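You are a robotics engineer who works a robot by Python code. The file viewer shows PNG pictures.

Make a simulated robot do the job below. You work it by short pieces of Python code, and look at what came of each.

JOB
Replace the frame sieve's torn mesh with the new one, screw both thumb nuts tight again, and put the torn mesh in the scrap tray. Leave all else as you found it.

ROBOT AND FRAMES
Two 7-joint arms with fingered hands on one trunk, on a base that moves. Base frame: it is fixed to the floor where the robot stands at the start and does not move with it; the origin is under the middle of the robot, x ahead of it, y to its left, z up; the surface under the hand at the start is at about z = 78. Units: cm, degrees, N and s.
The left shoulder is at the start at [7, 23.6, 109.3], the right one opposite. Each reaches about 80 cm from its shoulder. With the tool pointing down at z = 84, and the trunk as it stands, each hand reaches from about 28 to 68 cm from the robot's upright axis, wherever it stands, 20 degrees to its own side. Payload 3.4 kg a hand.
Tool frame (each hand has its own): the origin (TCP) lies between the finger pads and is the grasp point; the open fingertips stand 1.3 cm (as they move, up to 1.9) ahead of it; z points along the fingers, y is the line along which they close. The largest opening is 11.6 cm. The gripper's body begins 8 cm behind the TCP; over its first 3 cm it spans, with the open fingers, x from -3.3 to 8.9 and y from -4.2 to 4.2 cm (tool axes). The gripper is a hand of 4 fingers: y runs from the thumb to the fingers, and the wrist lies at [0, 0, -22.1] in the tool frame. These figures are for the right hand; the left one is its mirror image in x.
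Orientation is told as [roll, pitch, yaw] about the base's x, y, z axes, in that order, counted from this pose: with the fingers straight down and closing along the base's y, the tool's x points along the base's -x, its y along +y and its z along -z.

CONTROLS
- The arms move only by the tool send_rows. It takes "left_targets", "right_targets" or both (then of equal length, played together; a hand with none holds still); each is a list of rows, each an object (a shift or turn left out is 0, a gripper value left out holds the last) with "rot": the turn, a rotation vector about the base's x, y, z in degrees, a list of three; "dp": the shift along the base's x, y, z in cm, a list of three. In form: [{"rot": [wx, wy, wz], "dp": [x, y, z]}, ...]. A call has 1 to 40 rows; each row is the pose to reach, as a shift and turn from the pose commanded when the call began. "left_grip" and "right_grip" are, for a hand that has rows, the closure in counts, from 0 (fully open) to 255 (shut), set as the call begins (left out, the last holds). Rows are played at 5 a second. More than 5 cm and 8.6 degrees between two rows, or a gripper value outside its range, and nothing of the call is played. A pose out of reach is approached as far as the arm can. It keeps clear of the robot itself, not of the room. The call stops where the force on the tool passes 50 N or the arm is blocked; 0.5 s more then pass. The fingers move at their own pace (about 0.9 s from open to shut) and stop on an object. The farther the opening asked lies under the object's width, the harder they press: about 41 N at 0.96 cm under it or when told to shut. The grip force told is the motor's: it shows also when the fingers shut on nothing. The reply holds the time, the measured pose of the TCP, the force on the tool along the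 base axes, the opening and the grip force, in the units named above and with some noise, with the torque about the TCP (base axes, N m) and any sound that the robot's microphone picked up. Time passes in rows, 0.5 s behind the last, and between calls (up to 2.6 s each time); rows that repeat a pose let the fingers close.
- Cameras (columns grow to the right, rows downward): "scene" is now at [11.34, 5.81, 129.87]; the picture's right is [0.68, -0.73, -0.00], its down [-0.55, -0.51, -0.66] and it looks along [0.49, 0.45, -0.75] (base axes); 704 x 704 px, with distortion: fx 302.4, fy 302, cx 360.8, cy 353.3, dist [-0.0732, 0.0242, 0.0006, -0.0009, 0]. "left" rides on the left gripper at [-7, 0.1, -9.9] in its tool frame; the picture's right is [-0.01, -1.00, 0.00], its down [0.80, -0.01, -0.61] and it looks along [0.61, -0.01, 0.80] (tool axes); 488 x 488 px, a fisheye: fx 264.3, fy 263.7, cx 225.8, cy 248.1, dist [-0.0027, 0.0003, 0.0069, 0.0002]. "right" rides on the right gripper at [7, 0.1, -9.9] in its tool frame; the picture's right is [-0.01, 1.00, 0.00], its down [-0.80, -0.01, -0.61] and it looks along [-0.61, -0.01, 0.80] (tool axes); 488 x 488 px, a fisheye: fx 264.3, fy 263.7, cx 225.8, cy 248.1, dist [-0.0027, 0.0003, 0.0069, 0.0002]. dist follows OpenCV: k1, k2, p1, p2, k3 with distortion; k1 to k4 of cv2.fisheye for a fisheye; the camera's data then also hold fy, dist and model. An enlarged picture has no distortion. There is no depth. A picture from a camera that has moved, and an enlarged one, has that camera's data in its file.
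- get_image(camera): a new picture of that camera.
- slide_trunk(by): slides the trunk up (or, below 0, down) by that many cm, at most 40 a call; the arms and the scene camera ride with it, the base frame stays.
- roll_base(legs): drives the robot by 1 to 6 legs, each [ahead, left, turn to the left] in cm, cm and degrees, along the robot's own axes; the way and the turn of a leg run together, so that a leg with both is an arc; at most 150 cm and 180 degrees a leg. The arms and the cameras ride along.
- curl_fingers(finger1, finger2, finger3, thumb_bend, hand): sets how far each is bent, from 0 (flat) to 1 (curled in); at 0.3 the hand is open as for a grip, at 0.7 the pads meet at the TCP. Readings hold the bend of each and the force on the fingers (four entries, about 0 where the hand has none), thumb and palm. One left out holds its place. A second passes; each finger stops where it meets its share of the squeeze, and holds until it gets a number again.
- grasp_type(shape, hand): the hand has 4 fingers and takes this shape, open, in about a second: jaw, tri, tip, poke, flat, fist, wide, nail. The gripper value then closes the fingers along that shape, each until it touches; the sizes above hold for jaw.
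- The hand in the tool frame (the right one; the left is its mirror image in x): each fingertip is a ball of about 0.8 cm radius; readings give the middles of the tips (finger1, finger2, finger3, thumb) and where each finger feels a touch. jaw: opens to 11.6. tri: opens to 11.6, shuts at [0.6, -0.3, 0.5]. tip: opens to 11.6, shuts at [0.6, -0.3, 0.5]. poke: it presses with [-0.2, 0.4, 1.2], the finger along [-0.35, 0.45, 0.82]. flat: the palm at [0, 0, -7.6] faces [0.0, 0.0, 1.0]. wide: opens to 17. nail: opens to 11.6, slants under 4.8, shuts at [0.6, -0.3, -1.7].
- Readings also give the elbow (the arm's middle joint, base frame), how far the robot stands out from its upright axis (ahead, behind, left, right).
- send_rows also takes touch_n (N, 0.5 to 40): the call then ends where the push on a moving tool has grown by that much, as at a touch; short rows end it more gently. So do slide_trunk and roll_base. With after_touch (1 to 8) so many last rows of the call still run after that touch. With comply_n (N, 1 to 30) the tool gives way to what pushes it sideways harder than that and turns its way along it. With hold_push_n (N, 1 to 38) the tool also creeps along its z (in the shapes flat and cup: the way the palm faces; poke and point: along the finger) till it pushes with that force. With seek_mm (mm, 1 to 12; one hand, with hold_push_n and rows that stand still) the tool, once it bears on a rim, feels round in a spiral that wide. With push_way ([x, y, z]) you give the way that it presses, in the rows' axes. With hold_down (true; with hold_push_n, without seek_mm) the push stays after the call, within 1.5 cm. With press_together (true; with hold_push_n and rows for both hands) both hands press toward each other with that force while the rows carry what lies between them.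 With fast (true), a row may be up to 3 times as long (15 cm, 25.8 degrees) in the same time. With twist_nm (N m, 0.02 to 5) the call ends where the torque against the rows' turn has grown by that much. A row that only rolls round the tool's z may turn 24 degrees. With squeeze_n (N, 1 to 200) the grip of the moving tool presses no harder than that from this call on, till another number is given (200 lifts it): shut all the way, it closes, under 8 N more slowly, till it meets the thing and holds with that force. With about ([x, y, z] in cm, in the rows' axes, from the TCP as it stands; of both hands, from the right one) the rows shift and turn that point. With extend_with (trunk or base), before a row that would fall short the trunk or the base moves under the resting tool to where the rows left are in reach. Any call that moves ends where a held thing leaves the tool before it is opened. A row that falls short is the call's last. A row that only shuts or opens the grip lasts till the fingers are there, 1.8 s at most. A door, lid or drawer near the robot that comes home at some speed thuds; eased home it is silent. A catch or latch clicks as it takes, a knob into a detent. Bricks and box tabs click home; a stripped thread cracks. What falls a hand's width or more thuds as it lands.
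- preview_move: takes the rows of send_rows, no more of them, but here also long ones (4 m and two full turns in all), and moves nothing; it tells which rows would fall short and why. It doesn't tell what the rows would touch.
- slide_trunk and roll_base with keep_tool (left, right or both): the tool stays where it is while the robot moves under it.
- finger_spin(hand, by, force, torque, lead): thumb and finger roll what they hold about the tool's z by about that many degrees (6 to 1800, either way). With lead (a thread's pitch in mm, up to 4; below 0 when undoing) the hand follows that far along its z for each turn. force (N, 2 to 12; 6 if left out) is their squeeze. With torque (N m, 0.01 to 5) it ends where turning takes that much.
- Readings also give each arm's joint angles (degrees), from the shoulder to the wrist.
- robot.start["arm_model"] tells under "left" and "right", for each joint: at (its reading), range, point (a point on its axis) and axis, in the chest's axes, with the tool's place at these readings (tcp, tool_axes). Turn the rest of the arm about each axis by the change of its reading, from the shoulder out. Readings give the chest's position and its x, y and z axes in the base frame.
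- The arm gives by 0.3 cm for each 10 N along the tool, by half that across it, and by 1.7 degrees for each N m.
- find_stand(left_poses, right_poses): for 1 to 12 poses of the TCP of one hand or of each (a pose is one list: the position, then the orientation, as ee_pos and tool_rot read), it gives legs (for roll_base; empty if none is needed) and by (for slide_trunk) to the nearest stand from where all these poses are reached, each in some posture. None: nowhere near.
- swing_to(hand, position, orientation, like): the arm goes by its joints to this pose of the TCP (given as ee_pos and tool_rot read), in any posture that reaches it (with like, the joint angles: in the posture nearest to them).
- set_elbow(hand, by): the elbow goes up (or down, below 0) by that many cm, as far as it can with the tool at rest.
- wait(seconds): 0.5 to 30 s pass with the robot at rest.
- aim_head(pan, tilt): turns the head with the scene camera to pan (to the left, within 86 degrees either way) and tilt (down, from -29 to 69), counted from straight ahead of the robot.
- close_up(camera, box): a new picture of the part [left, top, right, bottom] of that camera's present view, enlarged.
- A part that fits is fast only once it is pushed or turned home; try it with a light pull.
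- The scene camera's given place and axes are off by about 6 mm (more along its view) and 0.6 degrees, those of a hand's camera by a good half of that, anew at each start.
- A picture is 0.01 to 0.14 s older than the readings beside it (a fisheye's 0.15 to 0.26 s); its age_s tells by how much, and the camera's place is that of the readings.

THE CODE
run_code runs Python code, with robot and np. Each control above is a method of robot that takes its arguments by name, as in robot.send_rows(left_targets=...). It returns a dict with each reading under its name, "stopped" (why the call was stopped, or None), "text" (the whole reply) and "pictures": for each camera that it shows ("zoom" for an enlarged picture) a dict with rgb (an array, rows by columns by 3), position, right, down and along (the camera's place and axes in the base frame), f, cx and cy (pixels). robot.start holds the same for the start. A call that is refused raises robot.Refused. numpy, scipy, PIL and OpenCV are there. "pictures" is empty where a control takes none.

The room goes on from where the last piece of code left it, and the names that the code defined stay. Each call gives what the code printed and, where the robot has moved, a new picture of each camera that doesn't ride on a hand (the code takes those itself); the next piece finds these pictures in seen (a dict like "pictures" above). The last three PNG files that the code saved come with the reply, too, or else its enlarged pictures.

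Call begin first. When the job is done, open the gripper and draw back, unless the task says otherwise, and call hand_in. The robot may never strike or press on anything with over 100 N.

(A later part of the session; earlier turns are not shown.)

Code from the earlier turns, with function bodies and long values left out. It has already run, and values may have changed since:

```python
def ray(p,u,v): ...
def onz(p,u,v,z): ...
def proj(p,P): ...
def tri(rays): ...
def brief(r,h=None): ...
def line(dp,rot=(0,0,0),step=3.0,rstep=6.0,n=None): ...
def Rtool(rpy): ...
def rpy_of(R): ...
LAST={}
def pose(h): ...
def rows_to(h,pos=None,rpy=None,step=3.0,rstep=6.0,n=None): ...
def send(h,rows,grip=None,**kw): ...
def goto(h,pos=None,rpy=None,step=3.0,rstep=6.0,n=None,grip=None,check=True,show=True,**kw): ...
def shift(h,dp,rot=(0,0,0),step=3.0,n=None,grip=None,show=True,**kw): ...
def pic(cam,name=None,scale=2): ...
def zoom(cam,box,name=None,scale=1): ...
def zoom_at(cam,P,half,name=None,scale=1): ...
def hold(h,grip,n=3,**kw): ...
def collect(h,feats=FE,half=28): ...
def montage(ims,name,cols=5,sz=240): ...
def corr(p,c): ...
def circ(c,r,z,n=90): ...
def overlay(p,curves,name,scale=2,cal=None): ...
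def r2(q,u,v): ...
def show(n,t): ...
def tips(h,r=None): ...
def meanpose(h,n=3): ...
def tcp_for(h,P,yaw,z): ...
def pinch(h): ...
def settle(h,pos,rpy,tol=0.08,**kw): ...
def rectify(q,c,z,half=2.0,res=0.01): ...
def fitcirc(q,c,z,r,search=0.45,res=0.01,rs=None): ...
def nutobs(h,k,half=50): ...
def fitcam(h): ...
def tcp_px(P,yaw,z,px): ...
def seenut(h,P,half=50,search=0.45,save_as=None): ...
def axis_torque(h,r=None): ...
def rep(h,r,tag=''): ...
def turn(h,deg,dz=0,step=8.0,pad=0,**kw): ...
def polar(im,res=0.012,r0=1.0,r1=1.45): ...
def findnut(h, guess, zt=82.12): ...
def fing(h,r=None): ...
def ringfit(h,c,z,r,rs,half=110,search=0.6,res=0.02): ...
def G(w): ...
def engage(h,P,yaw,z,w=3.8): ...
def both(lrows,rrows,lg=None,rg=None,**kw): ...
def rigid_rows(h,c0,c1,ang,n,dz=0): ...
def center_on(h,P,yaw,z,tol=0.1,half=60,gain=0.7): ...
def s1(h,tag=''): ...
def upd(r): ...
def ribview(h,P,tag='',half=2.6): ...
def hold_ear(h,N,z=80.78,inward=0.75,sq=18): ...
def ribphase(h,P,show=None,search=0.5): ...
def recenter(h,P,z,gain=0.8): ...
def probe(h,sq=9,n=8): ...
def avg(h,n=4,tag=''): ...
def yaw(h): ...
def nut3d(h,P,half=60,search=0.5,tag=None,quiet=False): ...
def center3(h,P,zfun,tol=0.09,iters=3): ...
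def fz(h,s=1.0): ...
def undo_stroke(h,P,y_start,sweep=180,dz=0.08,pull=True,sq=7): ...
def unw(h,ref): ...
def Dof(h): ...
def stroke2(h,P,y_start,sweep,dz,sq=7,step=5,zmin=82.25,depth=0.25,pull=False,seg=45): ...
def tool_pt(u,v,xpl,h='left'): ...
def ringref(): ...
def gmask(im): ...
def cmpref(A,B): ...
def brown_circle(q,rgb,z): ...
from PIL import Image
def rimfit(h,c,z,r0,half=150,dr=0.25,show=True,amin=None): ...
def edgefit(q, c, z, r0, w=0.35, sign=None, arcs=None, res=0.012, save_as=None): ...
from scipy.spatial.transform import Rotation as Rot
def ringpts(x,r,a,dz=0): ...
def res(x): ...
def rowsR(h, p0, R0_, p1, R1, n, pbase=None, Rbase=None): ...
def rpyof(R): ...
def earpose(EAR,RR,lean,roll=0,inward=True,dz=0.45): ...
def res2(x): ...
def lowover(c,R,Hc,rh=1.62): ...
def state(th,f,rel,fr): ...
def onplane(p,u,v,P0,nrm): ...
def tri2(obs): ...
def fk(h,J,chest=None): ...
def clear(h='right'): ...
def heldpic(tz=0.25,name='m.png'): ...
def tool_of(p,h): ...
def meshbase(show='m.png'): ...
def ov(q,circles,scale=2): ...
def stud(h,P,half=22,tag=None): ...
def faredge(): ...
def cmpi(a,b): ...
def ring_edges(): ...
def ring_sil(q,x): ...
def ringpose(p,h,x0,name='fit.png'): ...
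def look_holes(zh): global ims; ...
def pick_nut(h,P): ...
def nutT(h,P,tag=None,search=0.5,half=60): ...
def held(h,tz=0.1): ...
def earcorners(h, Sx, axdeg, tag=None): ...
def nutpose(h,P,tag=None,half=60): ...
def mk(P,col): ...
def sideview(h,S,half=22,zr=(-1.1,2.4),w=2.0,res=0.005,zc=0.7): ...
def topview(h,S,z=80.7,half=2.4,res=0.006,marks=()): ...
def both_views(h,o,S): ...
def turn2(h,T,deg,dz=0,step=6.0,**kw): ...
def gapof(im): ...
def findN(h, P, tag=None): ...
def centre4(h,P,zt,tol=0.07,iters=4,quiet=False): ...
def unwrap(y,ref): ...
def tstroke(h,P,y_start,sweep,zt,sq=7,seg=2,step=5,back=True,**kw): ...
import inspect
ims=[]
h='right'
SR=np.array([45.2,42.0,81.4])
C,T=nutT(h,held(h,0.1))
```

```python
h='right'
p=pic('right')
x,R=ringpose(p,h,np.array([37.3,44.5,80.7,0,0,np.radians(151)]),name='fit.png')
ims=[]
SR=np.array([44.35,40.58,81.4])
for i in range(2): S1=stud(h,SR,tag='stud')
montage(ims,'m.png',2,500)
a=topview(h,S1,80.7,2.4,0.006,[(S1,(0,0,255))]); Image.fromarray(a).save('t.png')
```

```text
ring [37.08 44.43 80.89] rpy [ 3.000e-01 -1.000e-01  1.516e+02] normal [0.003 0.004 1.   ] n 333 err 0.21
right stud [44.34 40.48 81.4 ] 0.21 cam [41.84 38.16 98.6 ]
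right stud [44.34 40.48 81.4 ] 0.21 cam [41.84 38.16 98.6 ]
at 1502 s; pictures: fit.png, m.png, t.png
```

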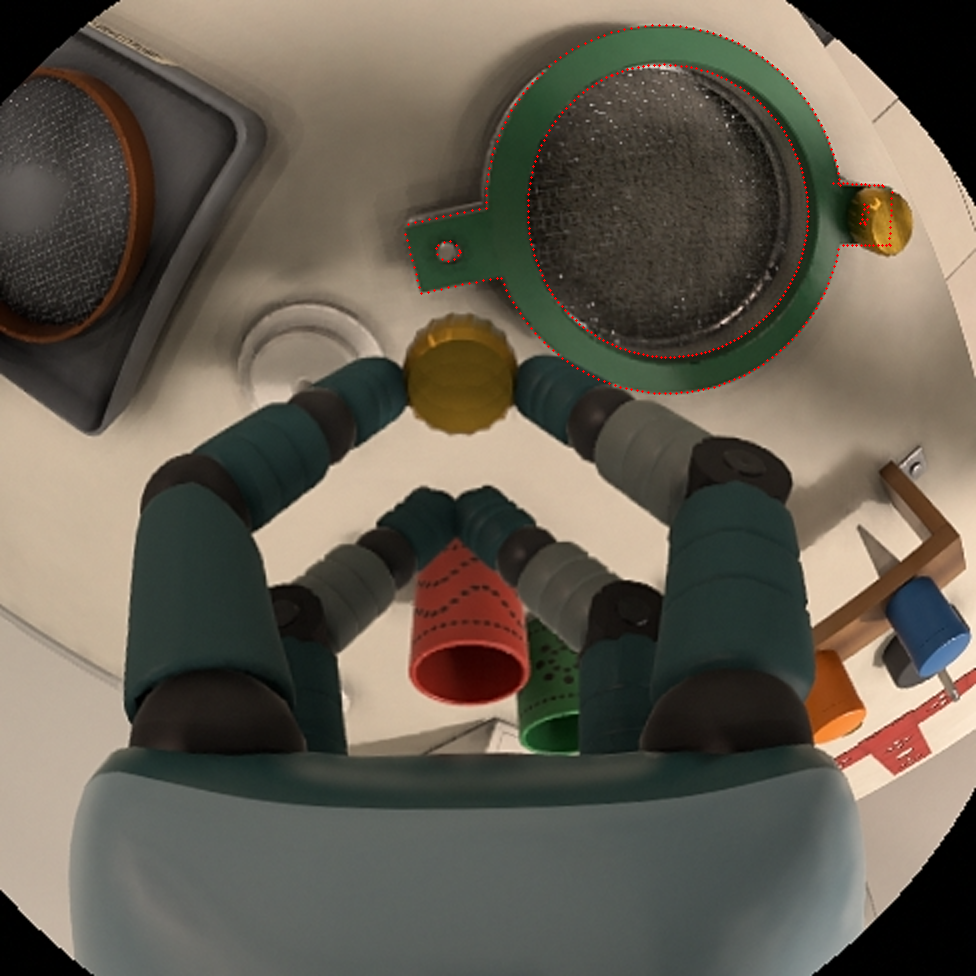

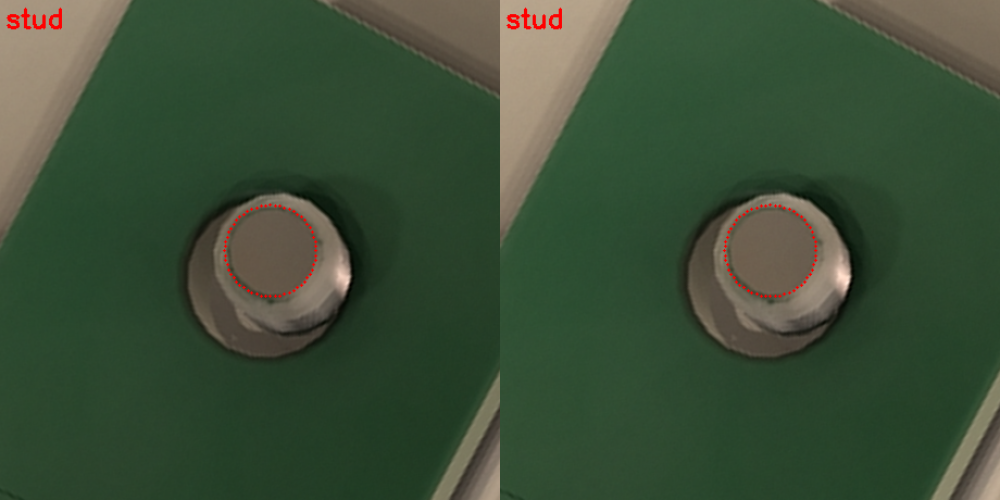

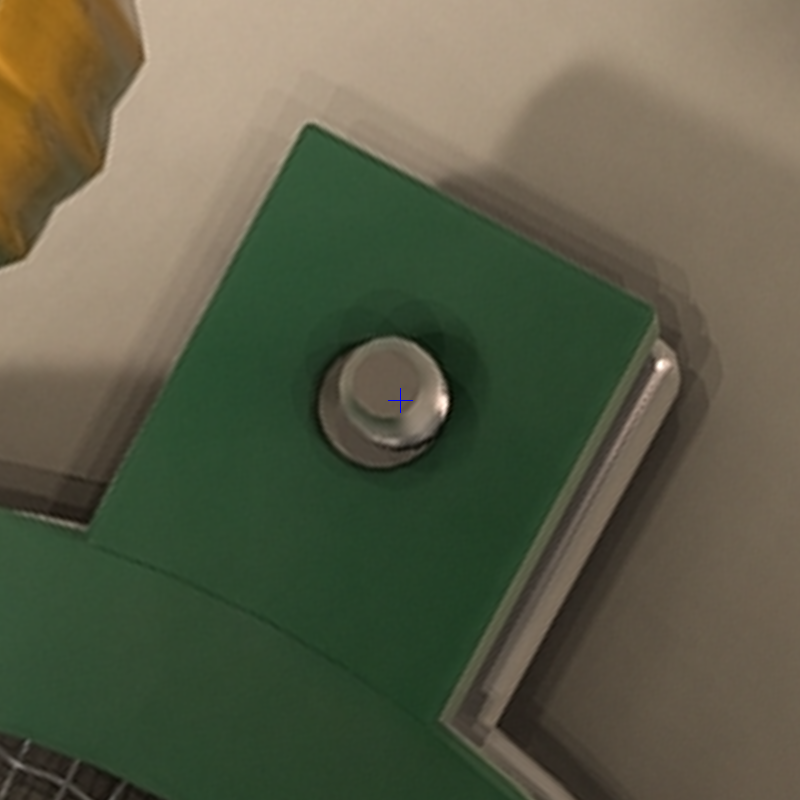

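```python
SR=np.array([44.34,40.48,81.4])
d=np.array([np.cos(np.radians(140)),np.sin(np.radians(140)),0])
PV=SR+12.8*d; PV[2]=85.9; RV=Rtool([0,-70,-40])
print('tcp',PV.round(2),'cam',(PV+RV@np.array([-7,0.1,-9.9])).round(2),'wrist',(PV+RV@np.array([0,0,-22.1])).round(2),'z',RV[:,2].round(2))
rows=rows_to('left',PV+[0,0,8],[0,-70,-40],3.0,6.0,None)
print(len(rows),robot.preview_move(left_targets=rows)['text'])
rows=rows_to('left',PV,[0,-70,-40],3.0,6.0,None)
print(len(rows),robot.preview_move(left_targets=rows)['text'])
print('right cam',(pose('right')[0]+pose('right')[1]@np.array([7,0.1,-9.9])).round(1))
```

```text
tcp [34.53 48.71 85.9 ] cam [29.31 53.23 95.86] wrist [18.63 62.06 93.46] z [ 0.72 -0.6  -0.34]
12 every row is in reach
left fingertips at the last pose, as now bent (base frame): [[37.0, 50.0, 95.6], [35.9, 50.9, 92.1], [32.6, 46.9, 92.1], [33.7, 46.0, 95.6]]
12 every row is in reach
left fingertips at the last pose, as now bent (base frame): [[37.0, 50.0, 87.6], [35.9, 50.9, 84.1], [32.6, 46.9, 84.1], [33.7, 46.0, 87.6]]
right cam [41.7 38.4 98.6]
at 1502 s; pictures: scene
```

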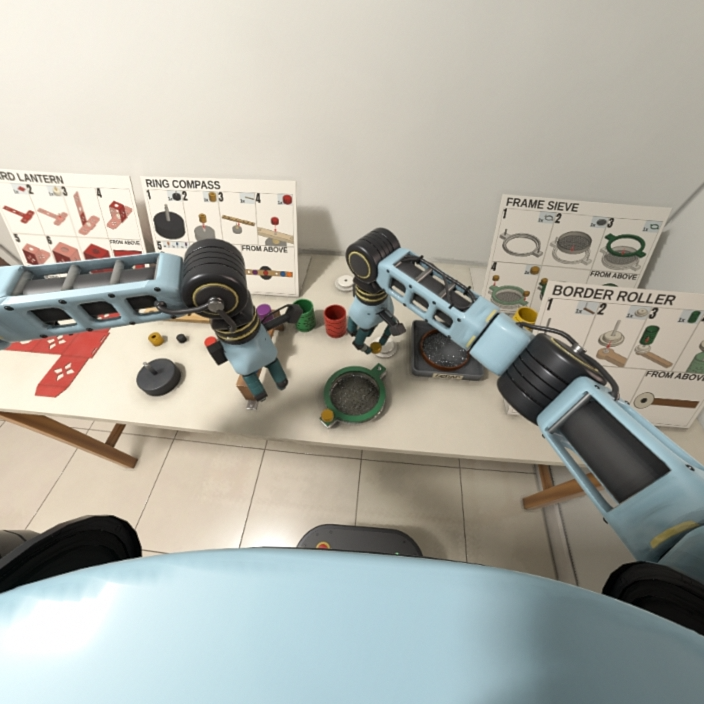

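```python
RV=Rtool([0,70,140])
print('tcp',PV.round(2),'cam',(PV+RV@np.array([-7,0.1,-9.9])).round(2),'wrist',(PV+RV@np.array([0,0,-22.1])).round(2),'z',RV[:,2].round(2))
p0,R0_=pose('left')
p1=p0+[0,0,0]; R1=Rtool([0,0,50]); R2=Rtool([0,0,140])
rows=rowsR('left',p0,R0_,p1,R1,4)+rowsR('left',p1,R1,p1,R2,4,p0,R0_)+rowsR('left',p1,R2,PV+[0,0,8],RV,8,p0,R0_)+rowsR('left',PV+[0,0,8],RV,PV,RV,3,p0,R0_)
print(robot.preview_move(left_targets=rows)['text'])
```

```text
tcp [34.53 48.71 85.9 ] cam [25.51 56.15 82.71] wrist [18.63 62.06 93.46] z [ 0.72 -0.6  -0.34]
left hand would fall short: row 8, 9, 10, 11, 12, 13, 14, 15, 16, 17, 18, 19 (row 8: joint 7 at its end (1 is at the shoulder); short by 0.2 cm and 79.0 degrees; another posture of the arm reaches the last pose; with extend_with the robot looks for a place from which the rows are in reach)
left fingertips at the last pose, as now bent (base frame): [[32.7, 46.8, 84.0], [33.6, 46.0, 87.6], [36.9, 50.0, 87.6], [36.0, 50.8, 84.0]]
at 1502 s; pictures: scene
```

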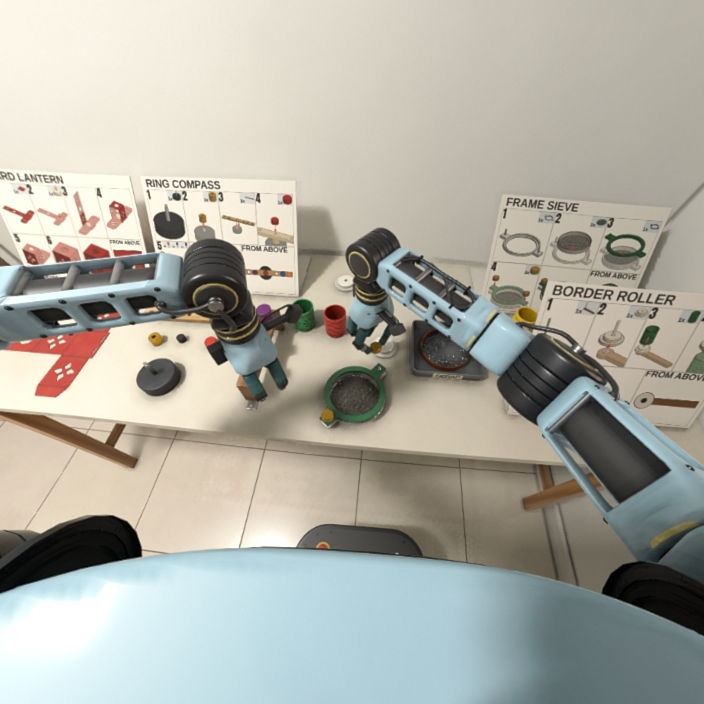

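```python
am=robot.start['arm_model']['left']
try:
    print([(j['range']) for j in am['joints']])
except Exception as e: print(am)
for a in [170,179,-170,-179,120,-90]:
    rows=[dict(dp=[0,0,0],rot=[0,0,a*f]) for f in np.linspace(0.1,1,10)]
    print(a,robot.preview_move(left_targets=rows)['text'].split('\n')[0])
```

```text
{'at': [-0.96, 90.53, 19.23, 120.35, -80.15, 105.4, -58.22], 'range': [[-66.0, 170.0], [-23.0, 147.0], [-147.0, 147.0], [2.0, 144.0], [-164.0, 164.0], [-115.0, 115.0], [-172.0, 172.0]], 'point': [[6.76, 16.75, 0.05], [6.76, 23.44, 0.06], [6.76, 31.64, 0.15], [9.48, 50.78, 1.26], [18.81, 48.31, 4.33], [35.71, 37.82, 9.84], [35.73, 37.84, 4.34]], 'axis': [[0.0, -1.0, -0.0015], [0.9999, 0.0, -0.0146], [-0.0001, -0.9999, -0.0107], [0.3156, 0.0101, -0.9488], [-0.8188, 0.5083, -0.2669], [0.5265, 0.8502, 0.0039], [-0.0033, -0.0026, 1.0]], 'slides': [False, False, False, False, False, False, False], 'tcp': [35.78, 37.88, -12.3], 'tool_axes': [[-1.0, -0.0002, -0.0033], [-0.0002, 1.0, 0.0026], [0.0033, 0.0026, -1.0]]}
170 every row is in reach
179 every row is in reach
-170 left hand would fall short: row 7, 8, 9, 10 (row 7: joint 7 at its end (1 is at the shoulder); short by 0.2 cm and 17.0 degrees; another posture of the arm reaches the last pose; with extend_with the robot looks for a place from which the rows are in reach)
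-179 left hand would fall short: row 6, 7, 8, 9, 10 (row 6: joint 7 at its end (1 is at the shoulder); short by 0.3 cm and 7.0 degrees; another posture of the arm reaches the last pose; with extend_with the robot looks for a place from which the rows are in reach)
120 every row is in reach
-90 every row is in reach
at 1502 s; pictures: scene
```

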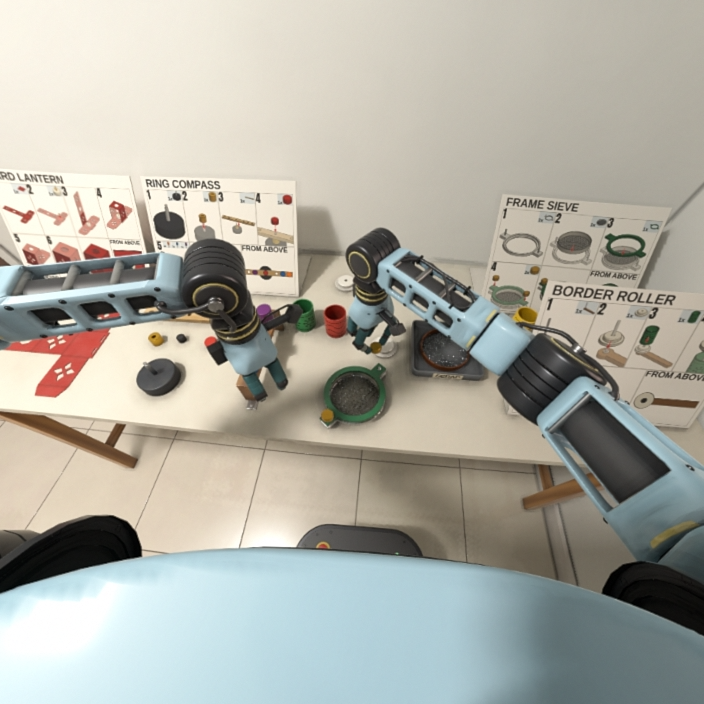

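```python
h='left'
shift(h,[0,0,0],rot=[0,0,90],n=12,grip=G(1.0),touch_n=8,squeeze_n=5)
shift(h,[0,0,0],rot=[0,0,90],n=12,touch_n=8)
p0,R0_=pose('left')
rows=rowsR('left',p0,R0_,PV+[0,0,9],RV,8)+rowsR('left',PV+[0,0,9],RV,PV,RV,3,p0,R0_)
print(robot.preview_move(left_targets=rows)['text'])
for f in np.linspace(0,1,6):
    Ri=Rot.from_rotvec(Rot.from_matrix(RV@R0_.T).as_rotvec()*f).as_matrix()@R0_; pi=p0+(PV+[0,0,9]-p0)*f
    print(pi.round(1),'cam',(pi+Ri@np.array([-7,0.1,-9.9])).round(1))
```

```text
stopped=None t=1505.5
left: pos=[28.04, 57.86, 96.16] rot=[0.5, 0.3, 49.8] F=[-0.7, 0.1, 0.9] T=[-0.03, 0.0, 0.01] w=1.08 gf=0.1 ff=[0.0, 0.1, 0.0, 0.0, 0.0, 0.0] J=[88.9, 59.5, -94.4, 128.0, -93.3, 86.5, 18.3]
stopped=None t=1508.4
left: pos=[27.8, 57.91, 96.17] rot=[0.7, 0.3, 139.9] F=[0.1, -0.3, -0.5] T=[0.0, 0.01, -0.03] w=1.08 gf=0.0 ff=[0.1, 0.0, 0.0, 0.1, 0.0, 0.0] J=[87.8, 60.3, -93.8, 128.4, -93.9, 85.7, 107.9]
every row is in reach
left fingertips at the last pose, as now bent (base frame): [[33.6, 47.9, 84.0], [34.7, 47.0, 87.5], [36.3, 49.0, 87.5], [35.4, 49.8, 83.9]]
[27.8 57.9 96.2] cam [ 22.4  62.5 106. ]
[29.1 56.1 95.9] cam [ 22.1  62.  103.8]
[30.5 54.2 95.7] cam [ 22.2  61.2 101.1]
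[31.8 52.4 95.4] cam [22.7 59.9 98.1]
[33.2 50.5 95.2] cam [23.8 58.3 94.9]
[34.5 48.7 94.9] cam [25.5 56.1 91.7]
at 1508 s; pictures: scene
```

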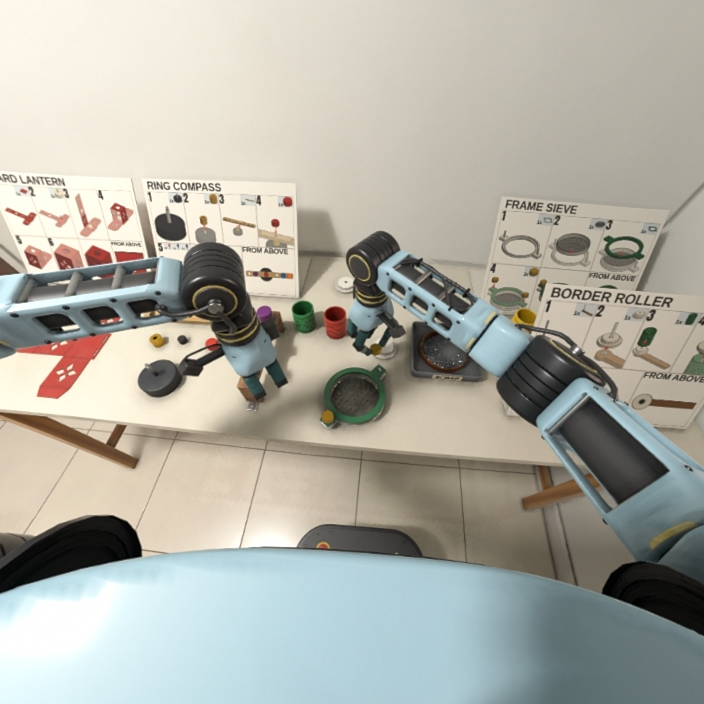

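```python
goto('left',PV+[0,0,9],[0,70,140],step=1.5,rstep=4,touch_n=6)
upd(robot.wait(seconds=0.5)); print(LAST['left_elbow']); pic('left','l.png'); fing('right')
```

```text
stopped=None t=1513.6
left: pos=[34.6, 48.67, 94.78] rot=[-0.3, 69.8, 139.8] F=[-0.3, 0.2, 0.4] T=[0.03, 0.04, -0.04] w=1.08 gf=0.0 ff=[0.0, 0.0, 0.0, 0.0, 0.1, 0.0] J=[9.0, 67.9, -47.4, 132.7, -165.2, 12.8, 125.0]
[-3.47, 82.0, 109.59]
None tip w 1.41 gf 3.3 bend [0.63, 0.72, 0.7, 0.62] [[1.88, 1.81, 0.5], [-1.86, 0.4, 0.49], [-1.86, -0.78, 0.51], [1.77, -1.99, 0.46]] [2.4, 0.0, 0.1, 0.1, 2.5, 0.0]
at 1514 s; pictures: scene, l.png
```

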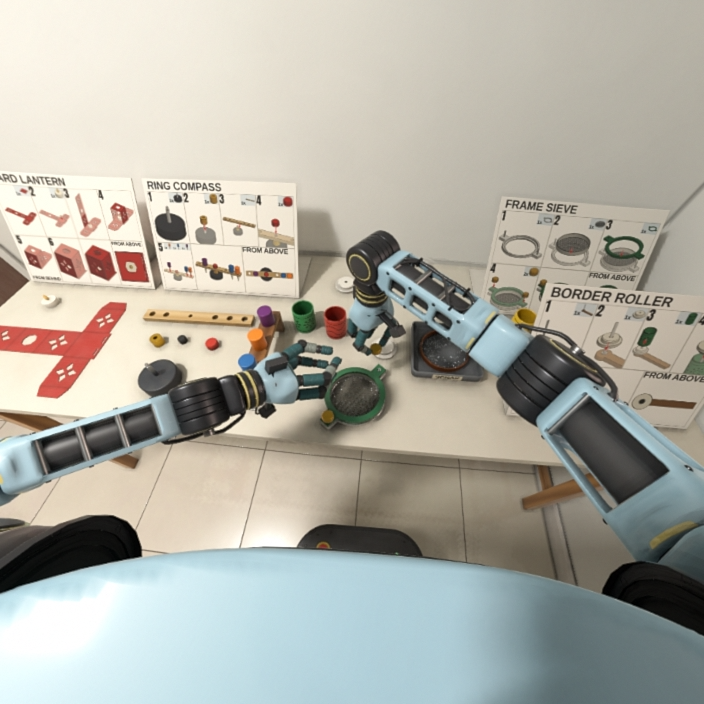

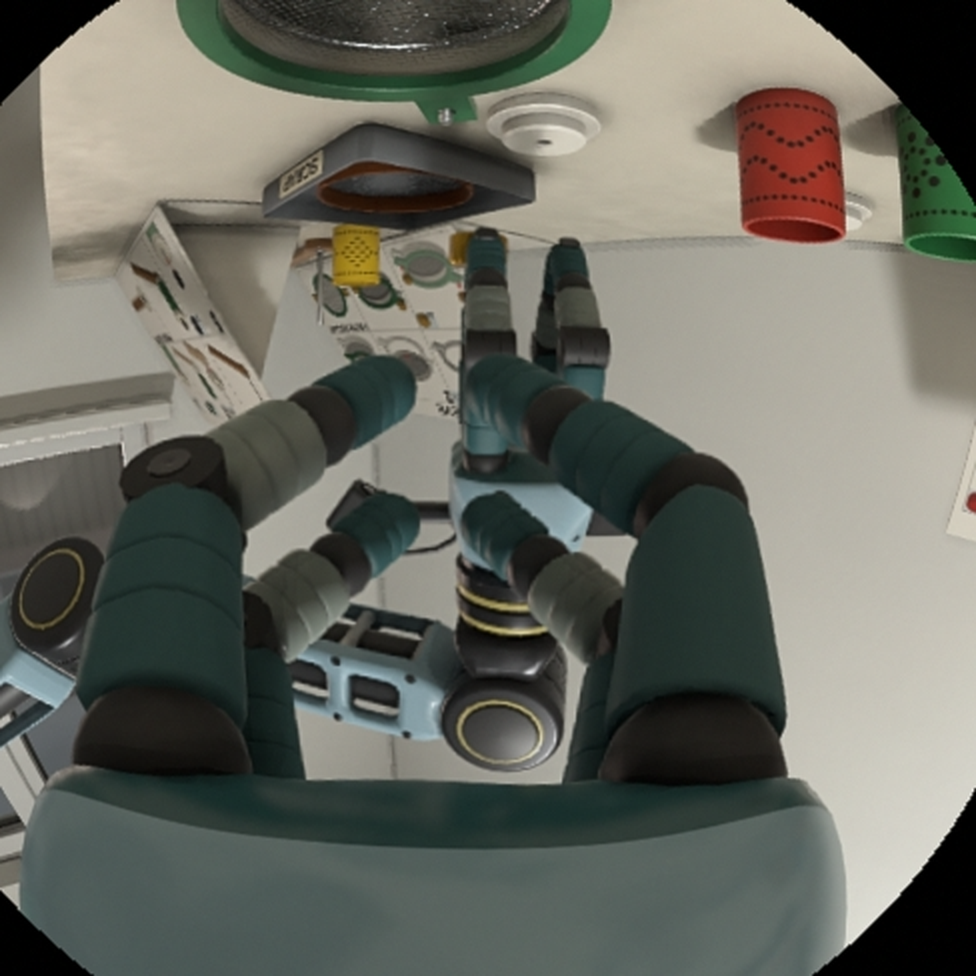

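```python
goto('left',PV,[0,70,140],step=1.0,touch_n=4)
h='right'; upd(robot.wait(seconds=0.6)); C,TN=nutT(h,held(h)); print(C.round(2),TN.round(2))
shift(h,[SR[0]-C[0],SR[1]-C[1],0],step=0.6,touch_n=5)
upd(robot.wait(seconds=0.6)); 
ims=[]; S1=stud(h,SR,tag='stud'); C,TN=nutT(h,held(h)); print(C.round(2),TN.round(2))
a=topview(h,S1,80.7,2.4,0.006,[(S1,(0,0,255))]); Image.fromarray(a).save('t.png')
pic('left','l.png')
```

```text
stopped=None t=1518.2
left: pos=[34.67, 48.78, 86.05] rot=[-0.3, 69.8, 139.8] F=[-0.2, 0.5, -1.0] T=[-0.02, 0.04, -0.01] w=1.08 gf=0.1 ff=[0.0, 0.0, 0.0, 0.0, 0.0, 0.1] J=[1.7, 56.9, -48.5, 117.0, -162.2, 3.4, 109.5]
[44.93 41.82 88.55] [ 2.18 -0.1   0.06]
stopped=None t=1519.9
right: pos=[45.79, 42.16, 88.69] rot=[-0.5, 0.0, 49.8] F=[-0.3, 1.0, -0.3] T=[0.01, -0.03, -0.02] w=1.41 gf=3.3 ff=[2.4, 0.0, 0.0, 0.0, 2.5, 0.0] J=[61.2, 4.0, -65.2, 66.0, 54.0, -96.4, -76.2]
right stud [44.36 40.46 81.4 ] 0.19 cam [41.29 36.76 98.71]
[44.4  40.45 88.64] [ 2.19 -0.1   0.05]
at 1520 s; pictures: scene, t.png, l.png
```

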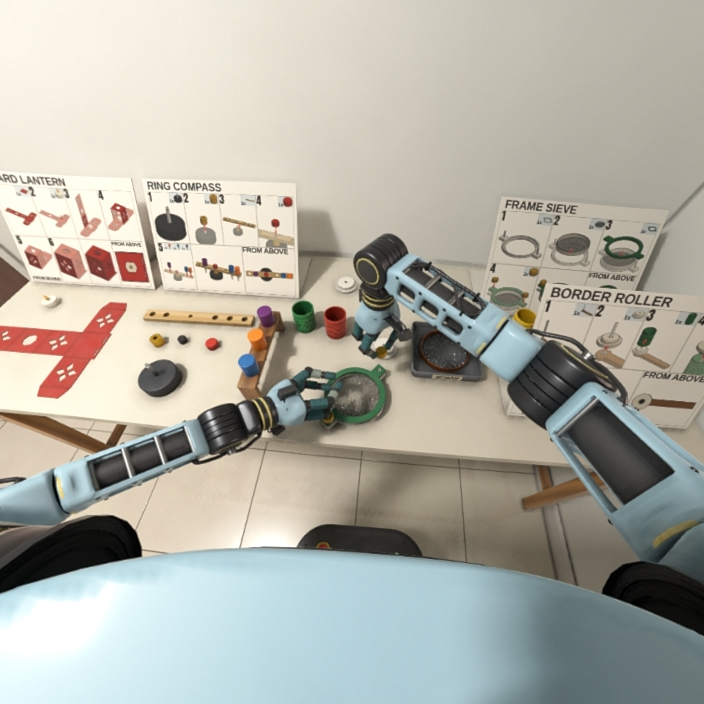

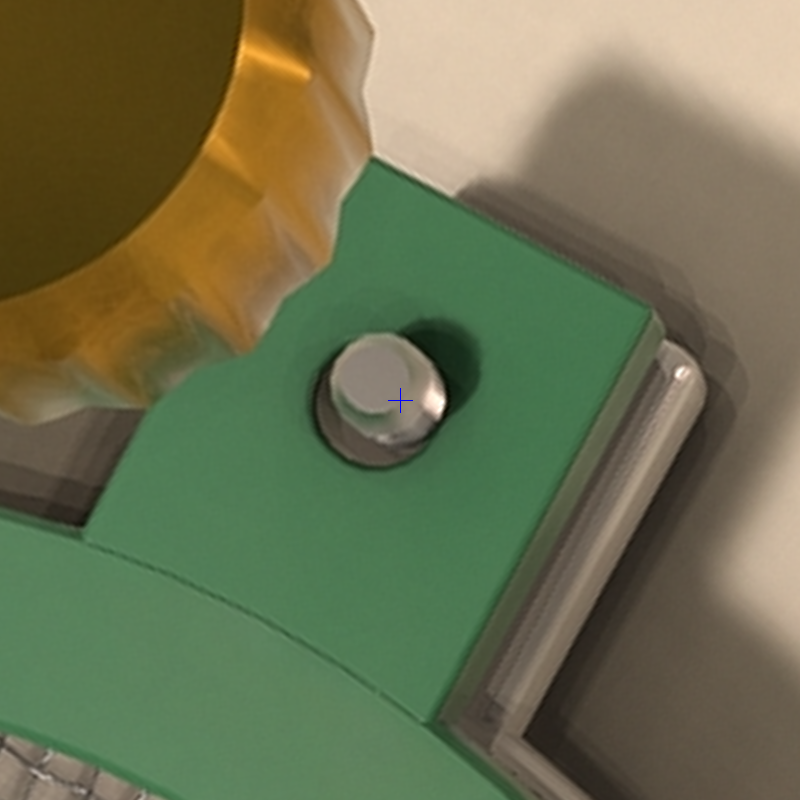

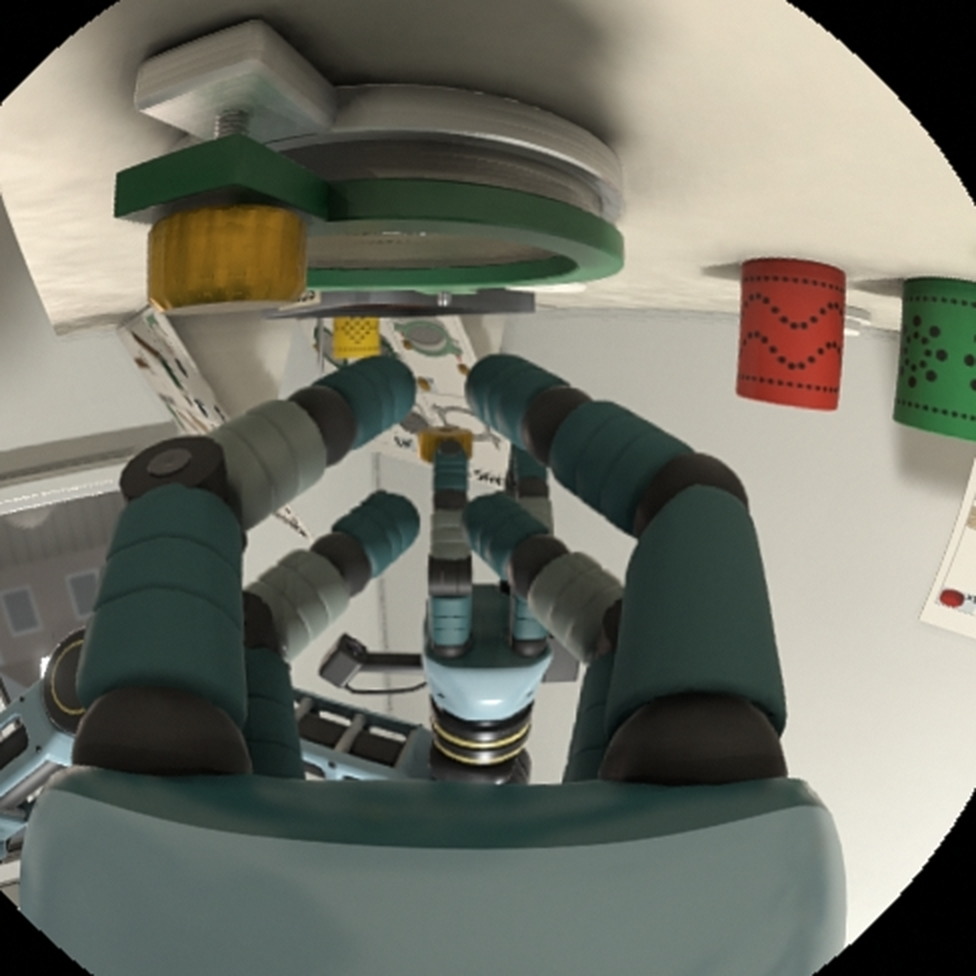

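```python
h='right'; SR=np.array([44.35,40.47,81.4])
shift(h,[0,0,-5.45],step=0.8,touch_n=2.5)
upd(robot.wait(seconds=0.6)); fing(h)
C=both_views(h,'left',SR)
```

```text
stopped=None t=1523.1
right: pos=[45.82, 42.17, 83.29] rot=[-0.3, 0.2, 49.9] F=[0.3, -0.4, -0.6] T=[-0.02, 0.0, -0.01] w=1.4 gf=3.3 ff=[2.4, 0.1, 0.1, 0.0, 2.3, 0.1] J=[57.6, 2.2, -67.5, 59.3, 51.5, -89.4, -78.9]
None tip w 1.4 gf 3.3 bend [0.63, 0.72, 0.7, 0.62] [[1.88, 1.81, 0.5], [-1.86, 0.4, 0.49], [-1.86, -0.78, 0.51], [1.8, -2.04, 0.39]] [2.4, 0.0, 0.1, 0.0, 2.4, 0.1]
nut [44.58 40.33 83.15] [ 2.19 -0.1   0.05]
side right = [-0.65 -0.76  0.  ]
at 1524 s; pictures: scene, m.png
```

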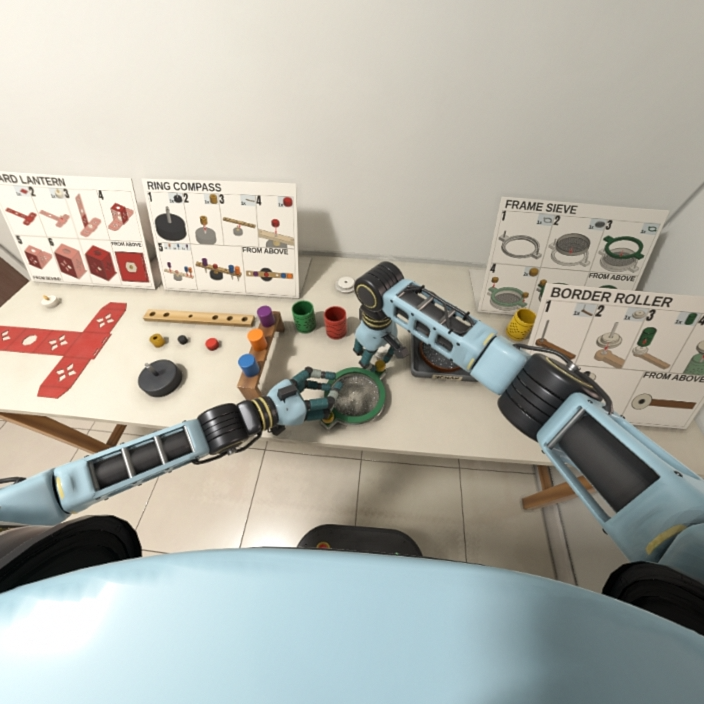

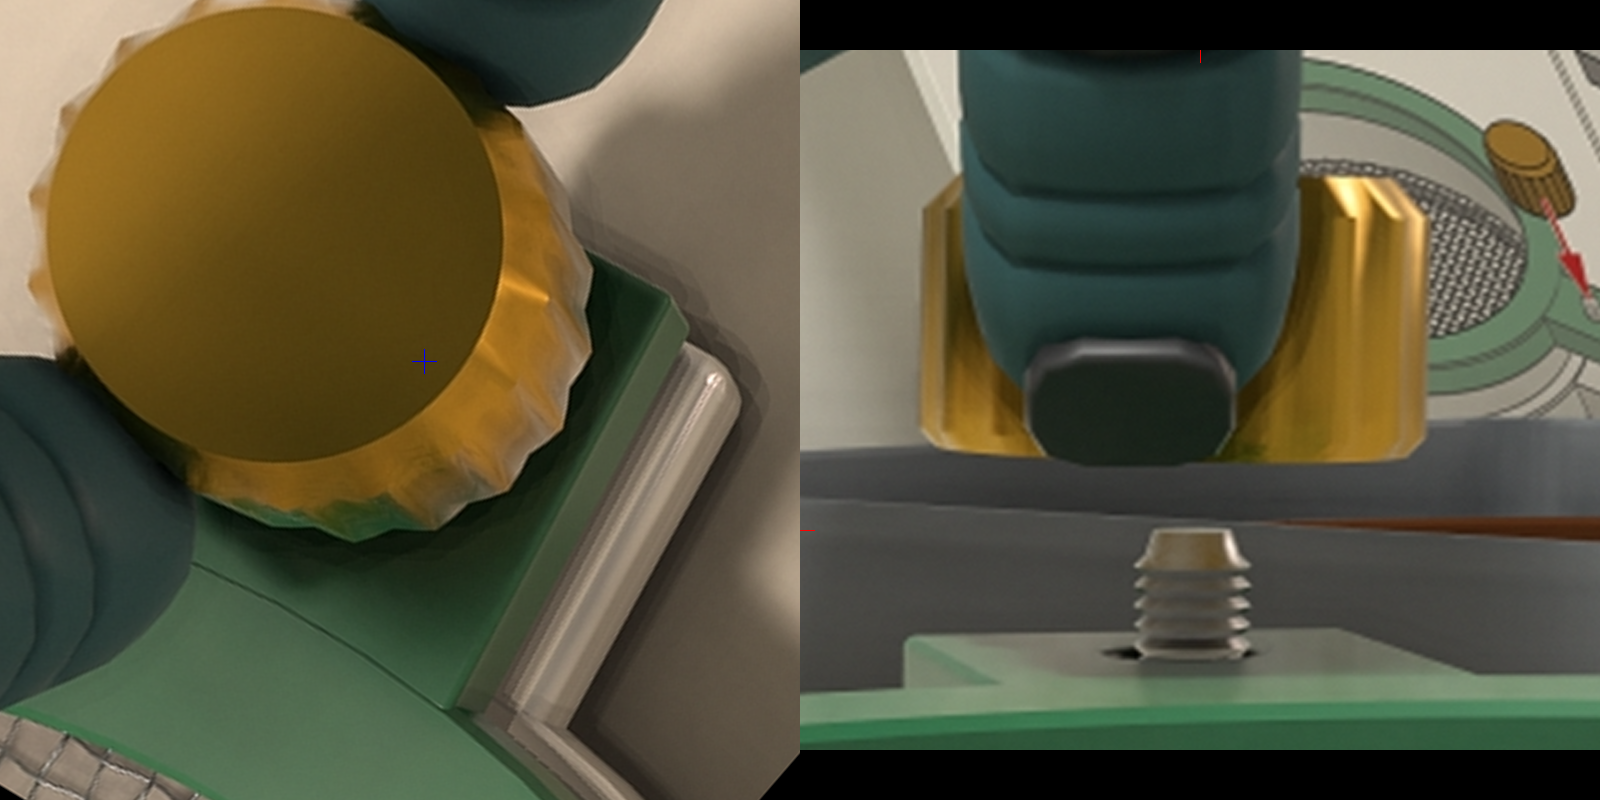

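```python
shift(h,[-0.17,0.03,-0.1],n=2)
upd(robot.wait(seconds=0.8))
C=both_views(h,'left',SR)
```

```text
stopped=None t=1524.3
right: pos=[45.67, 42.13, 83.17] rot=[-0.3, 0.2, 49.9] F=[0.7, 0.0, -0.3] T=[-0.01, -0.02, 0.0] w=1.4 gf=3.4 ff=[2.4, 0.0, 0.0, 0.0, 2.3, 0.1] J=[57.4, 2.1, -67.5, 59.4, 51.4, -89.4, -78.7]
nut [44.34 40.28 83.1 ] [ 2.19 -0.1   0.04]
side right = [-0.65 -0.76  0.  ]
at 1525 s; pictures: scene, m.png
```

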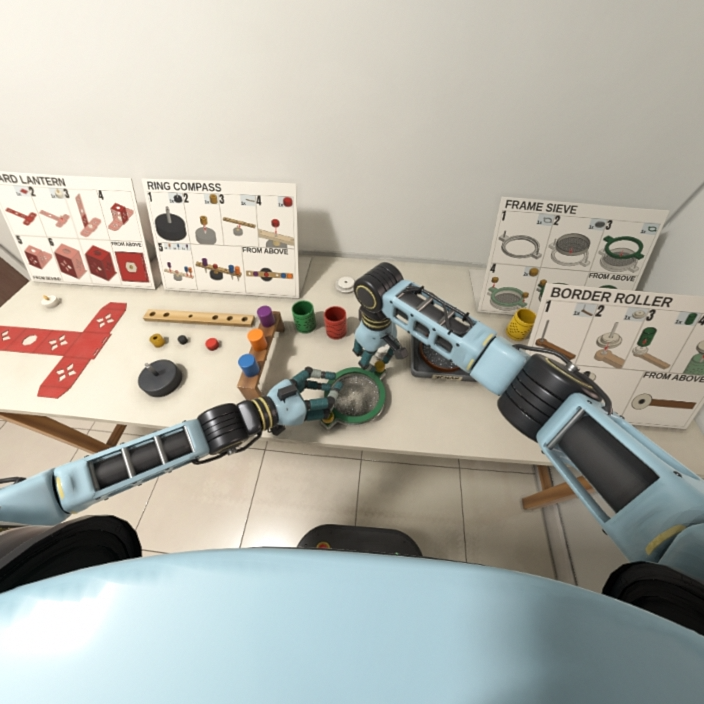

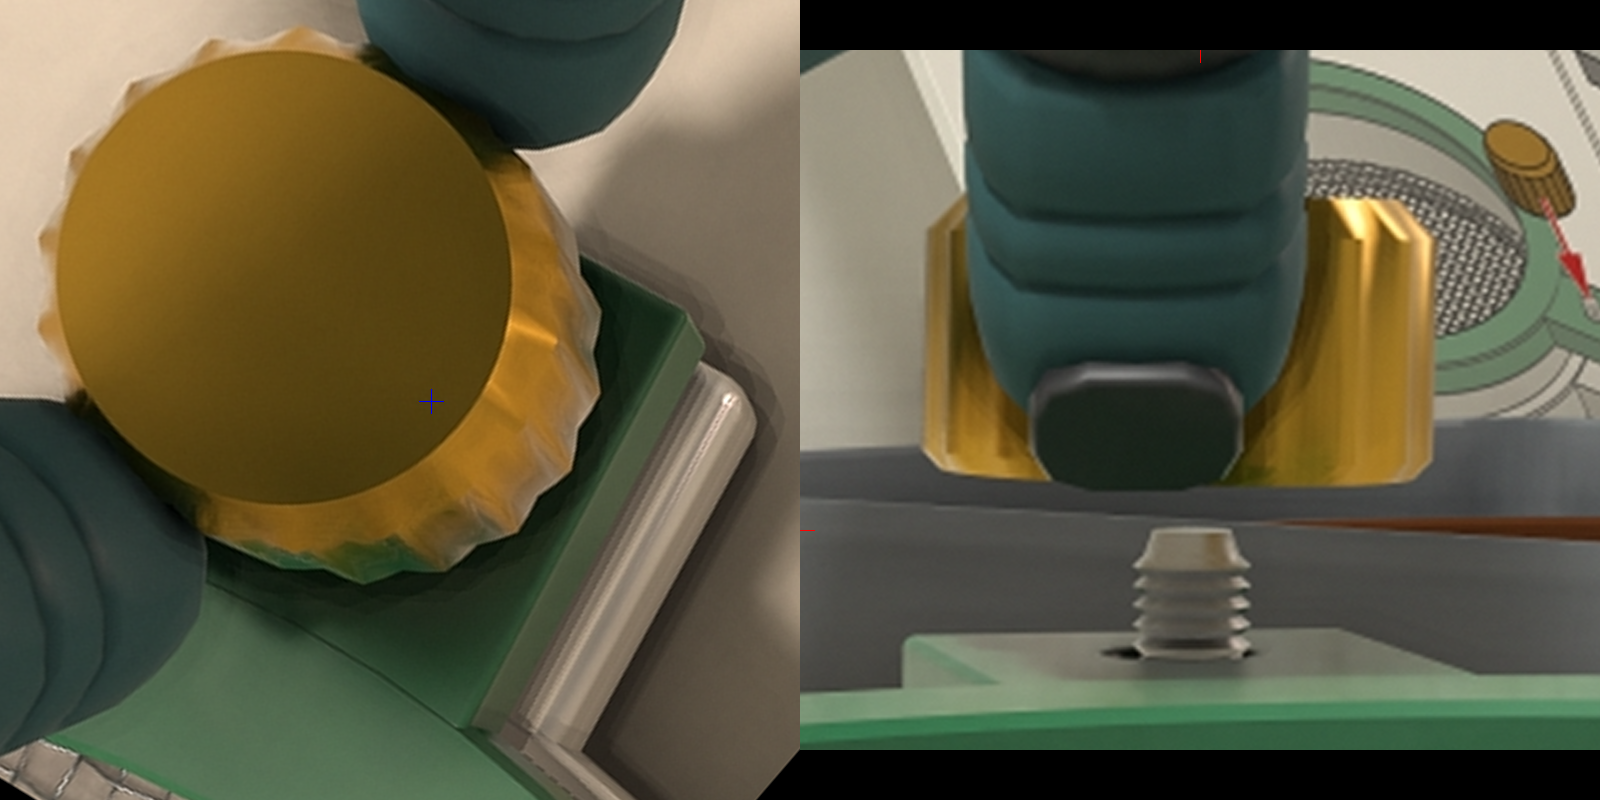

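```python
shift(h,[-0.05,-0.04,-0.12],n=2)
upd(robot.wait(seconds=0.8)); print(LAST['right_mean force'])
C=both_views(h,'left',SR)
```

```text
stopped=None t=1525.8
right: pos=[45.51, 42.09, 83.01] rot=[-0.3, 0.2, 49.9] F=[0.5, -0.5, -0.2] T=[0.03, 0.0, 0.03] w=1.4 gf=3.0 ff=[2.3, 0.0, 0.1, 0.0, 2.4, 0.1] J=[57.1, 2.4, -67.6, 59.9, 51.3, -89.3, -78.5]
[0.25, -0.08, -0.91]
nut [44.21 40.39 82.99] [ 2.19 -0.1   0.05]
side right = [-0.65 -0.76  0.  ]
at 1527 s; pictures: scene, m.png
```

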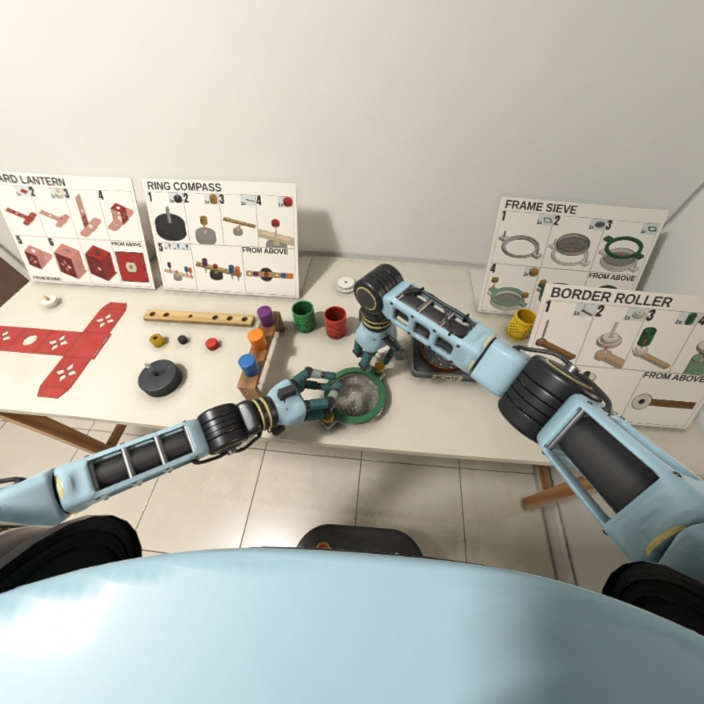

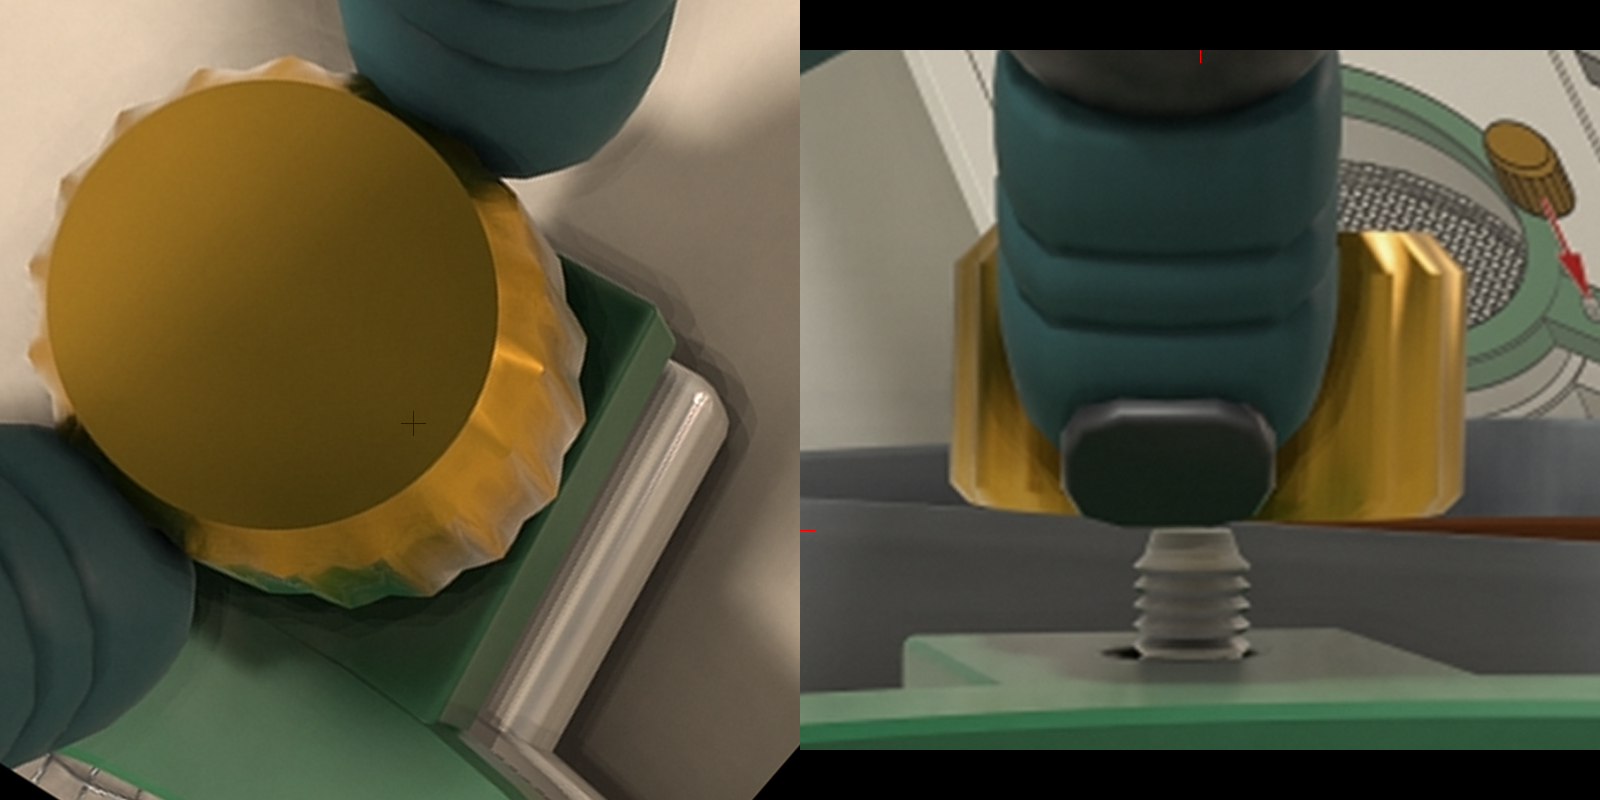

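```python
shift(h,[0.08,0.02,0],n=2)
upd(robot.wait(seconds=0.8)); print(LAST['right_mean force'])
C=both_views(h,'left',SR)
```

```text
stopped=None t=1527.4
right: pos=[45.59, 42.22, 82.99] rot=[-0.3, 0.2, 49.9] F=[0.4, -0.2, -0.9] T=[0.01, -0.01, 0.04] w=1.4 gf=3.4 ff=[2.4, 0.0, 0.0, 0.0, 2.4, 0.0] J=[57.3, 2.0, -67.6, 59.2, 51.3, -89.2, -78.7]
[0.33, 0.04, -0.34]
nut [44.26 40.46 82.87] [ 2.19 -0.1   0.06]
side right = [-0.65 -0.76  0.  ]
at 1528 s; pictures: scene, m.png
```

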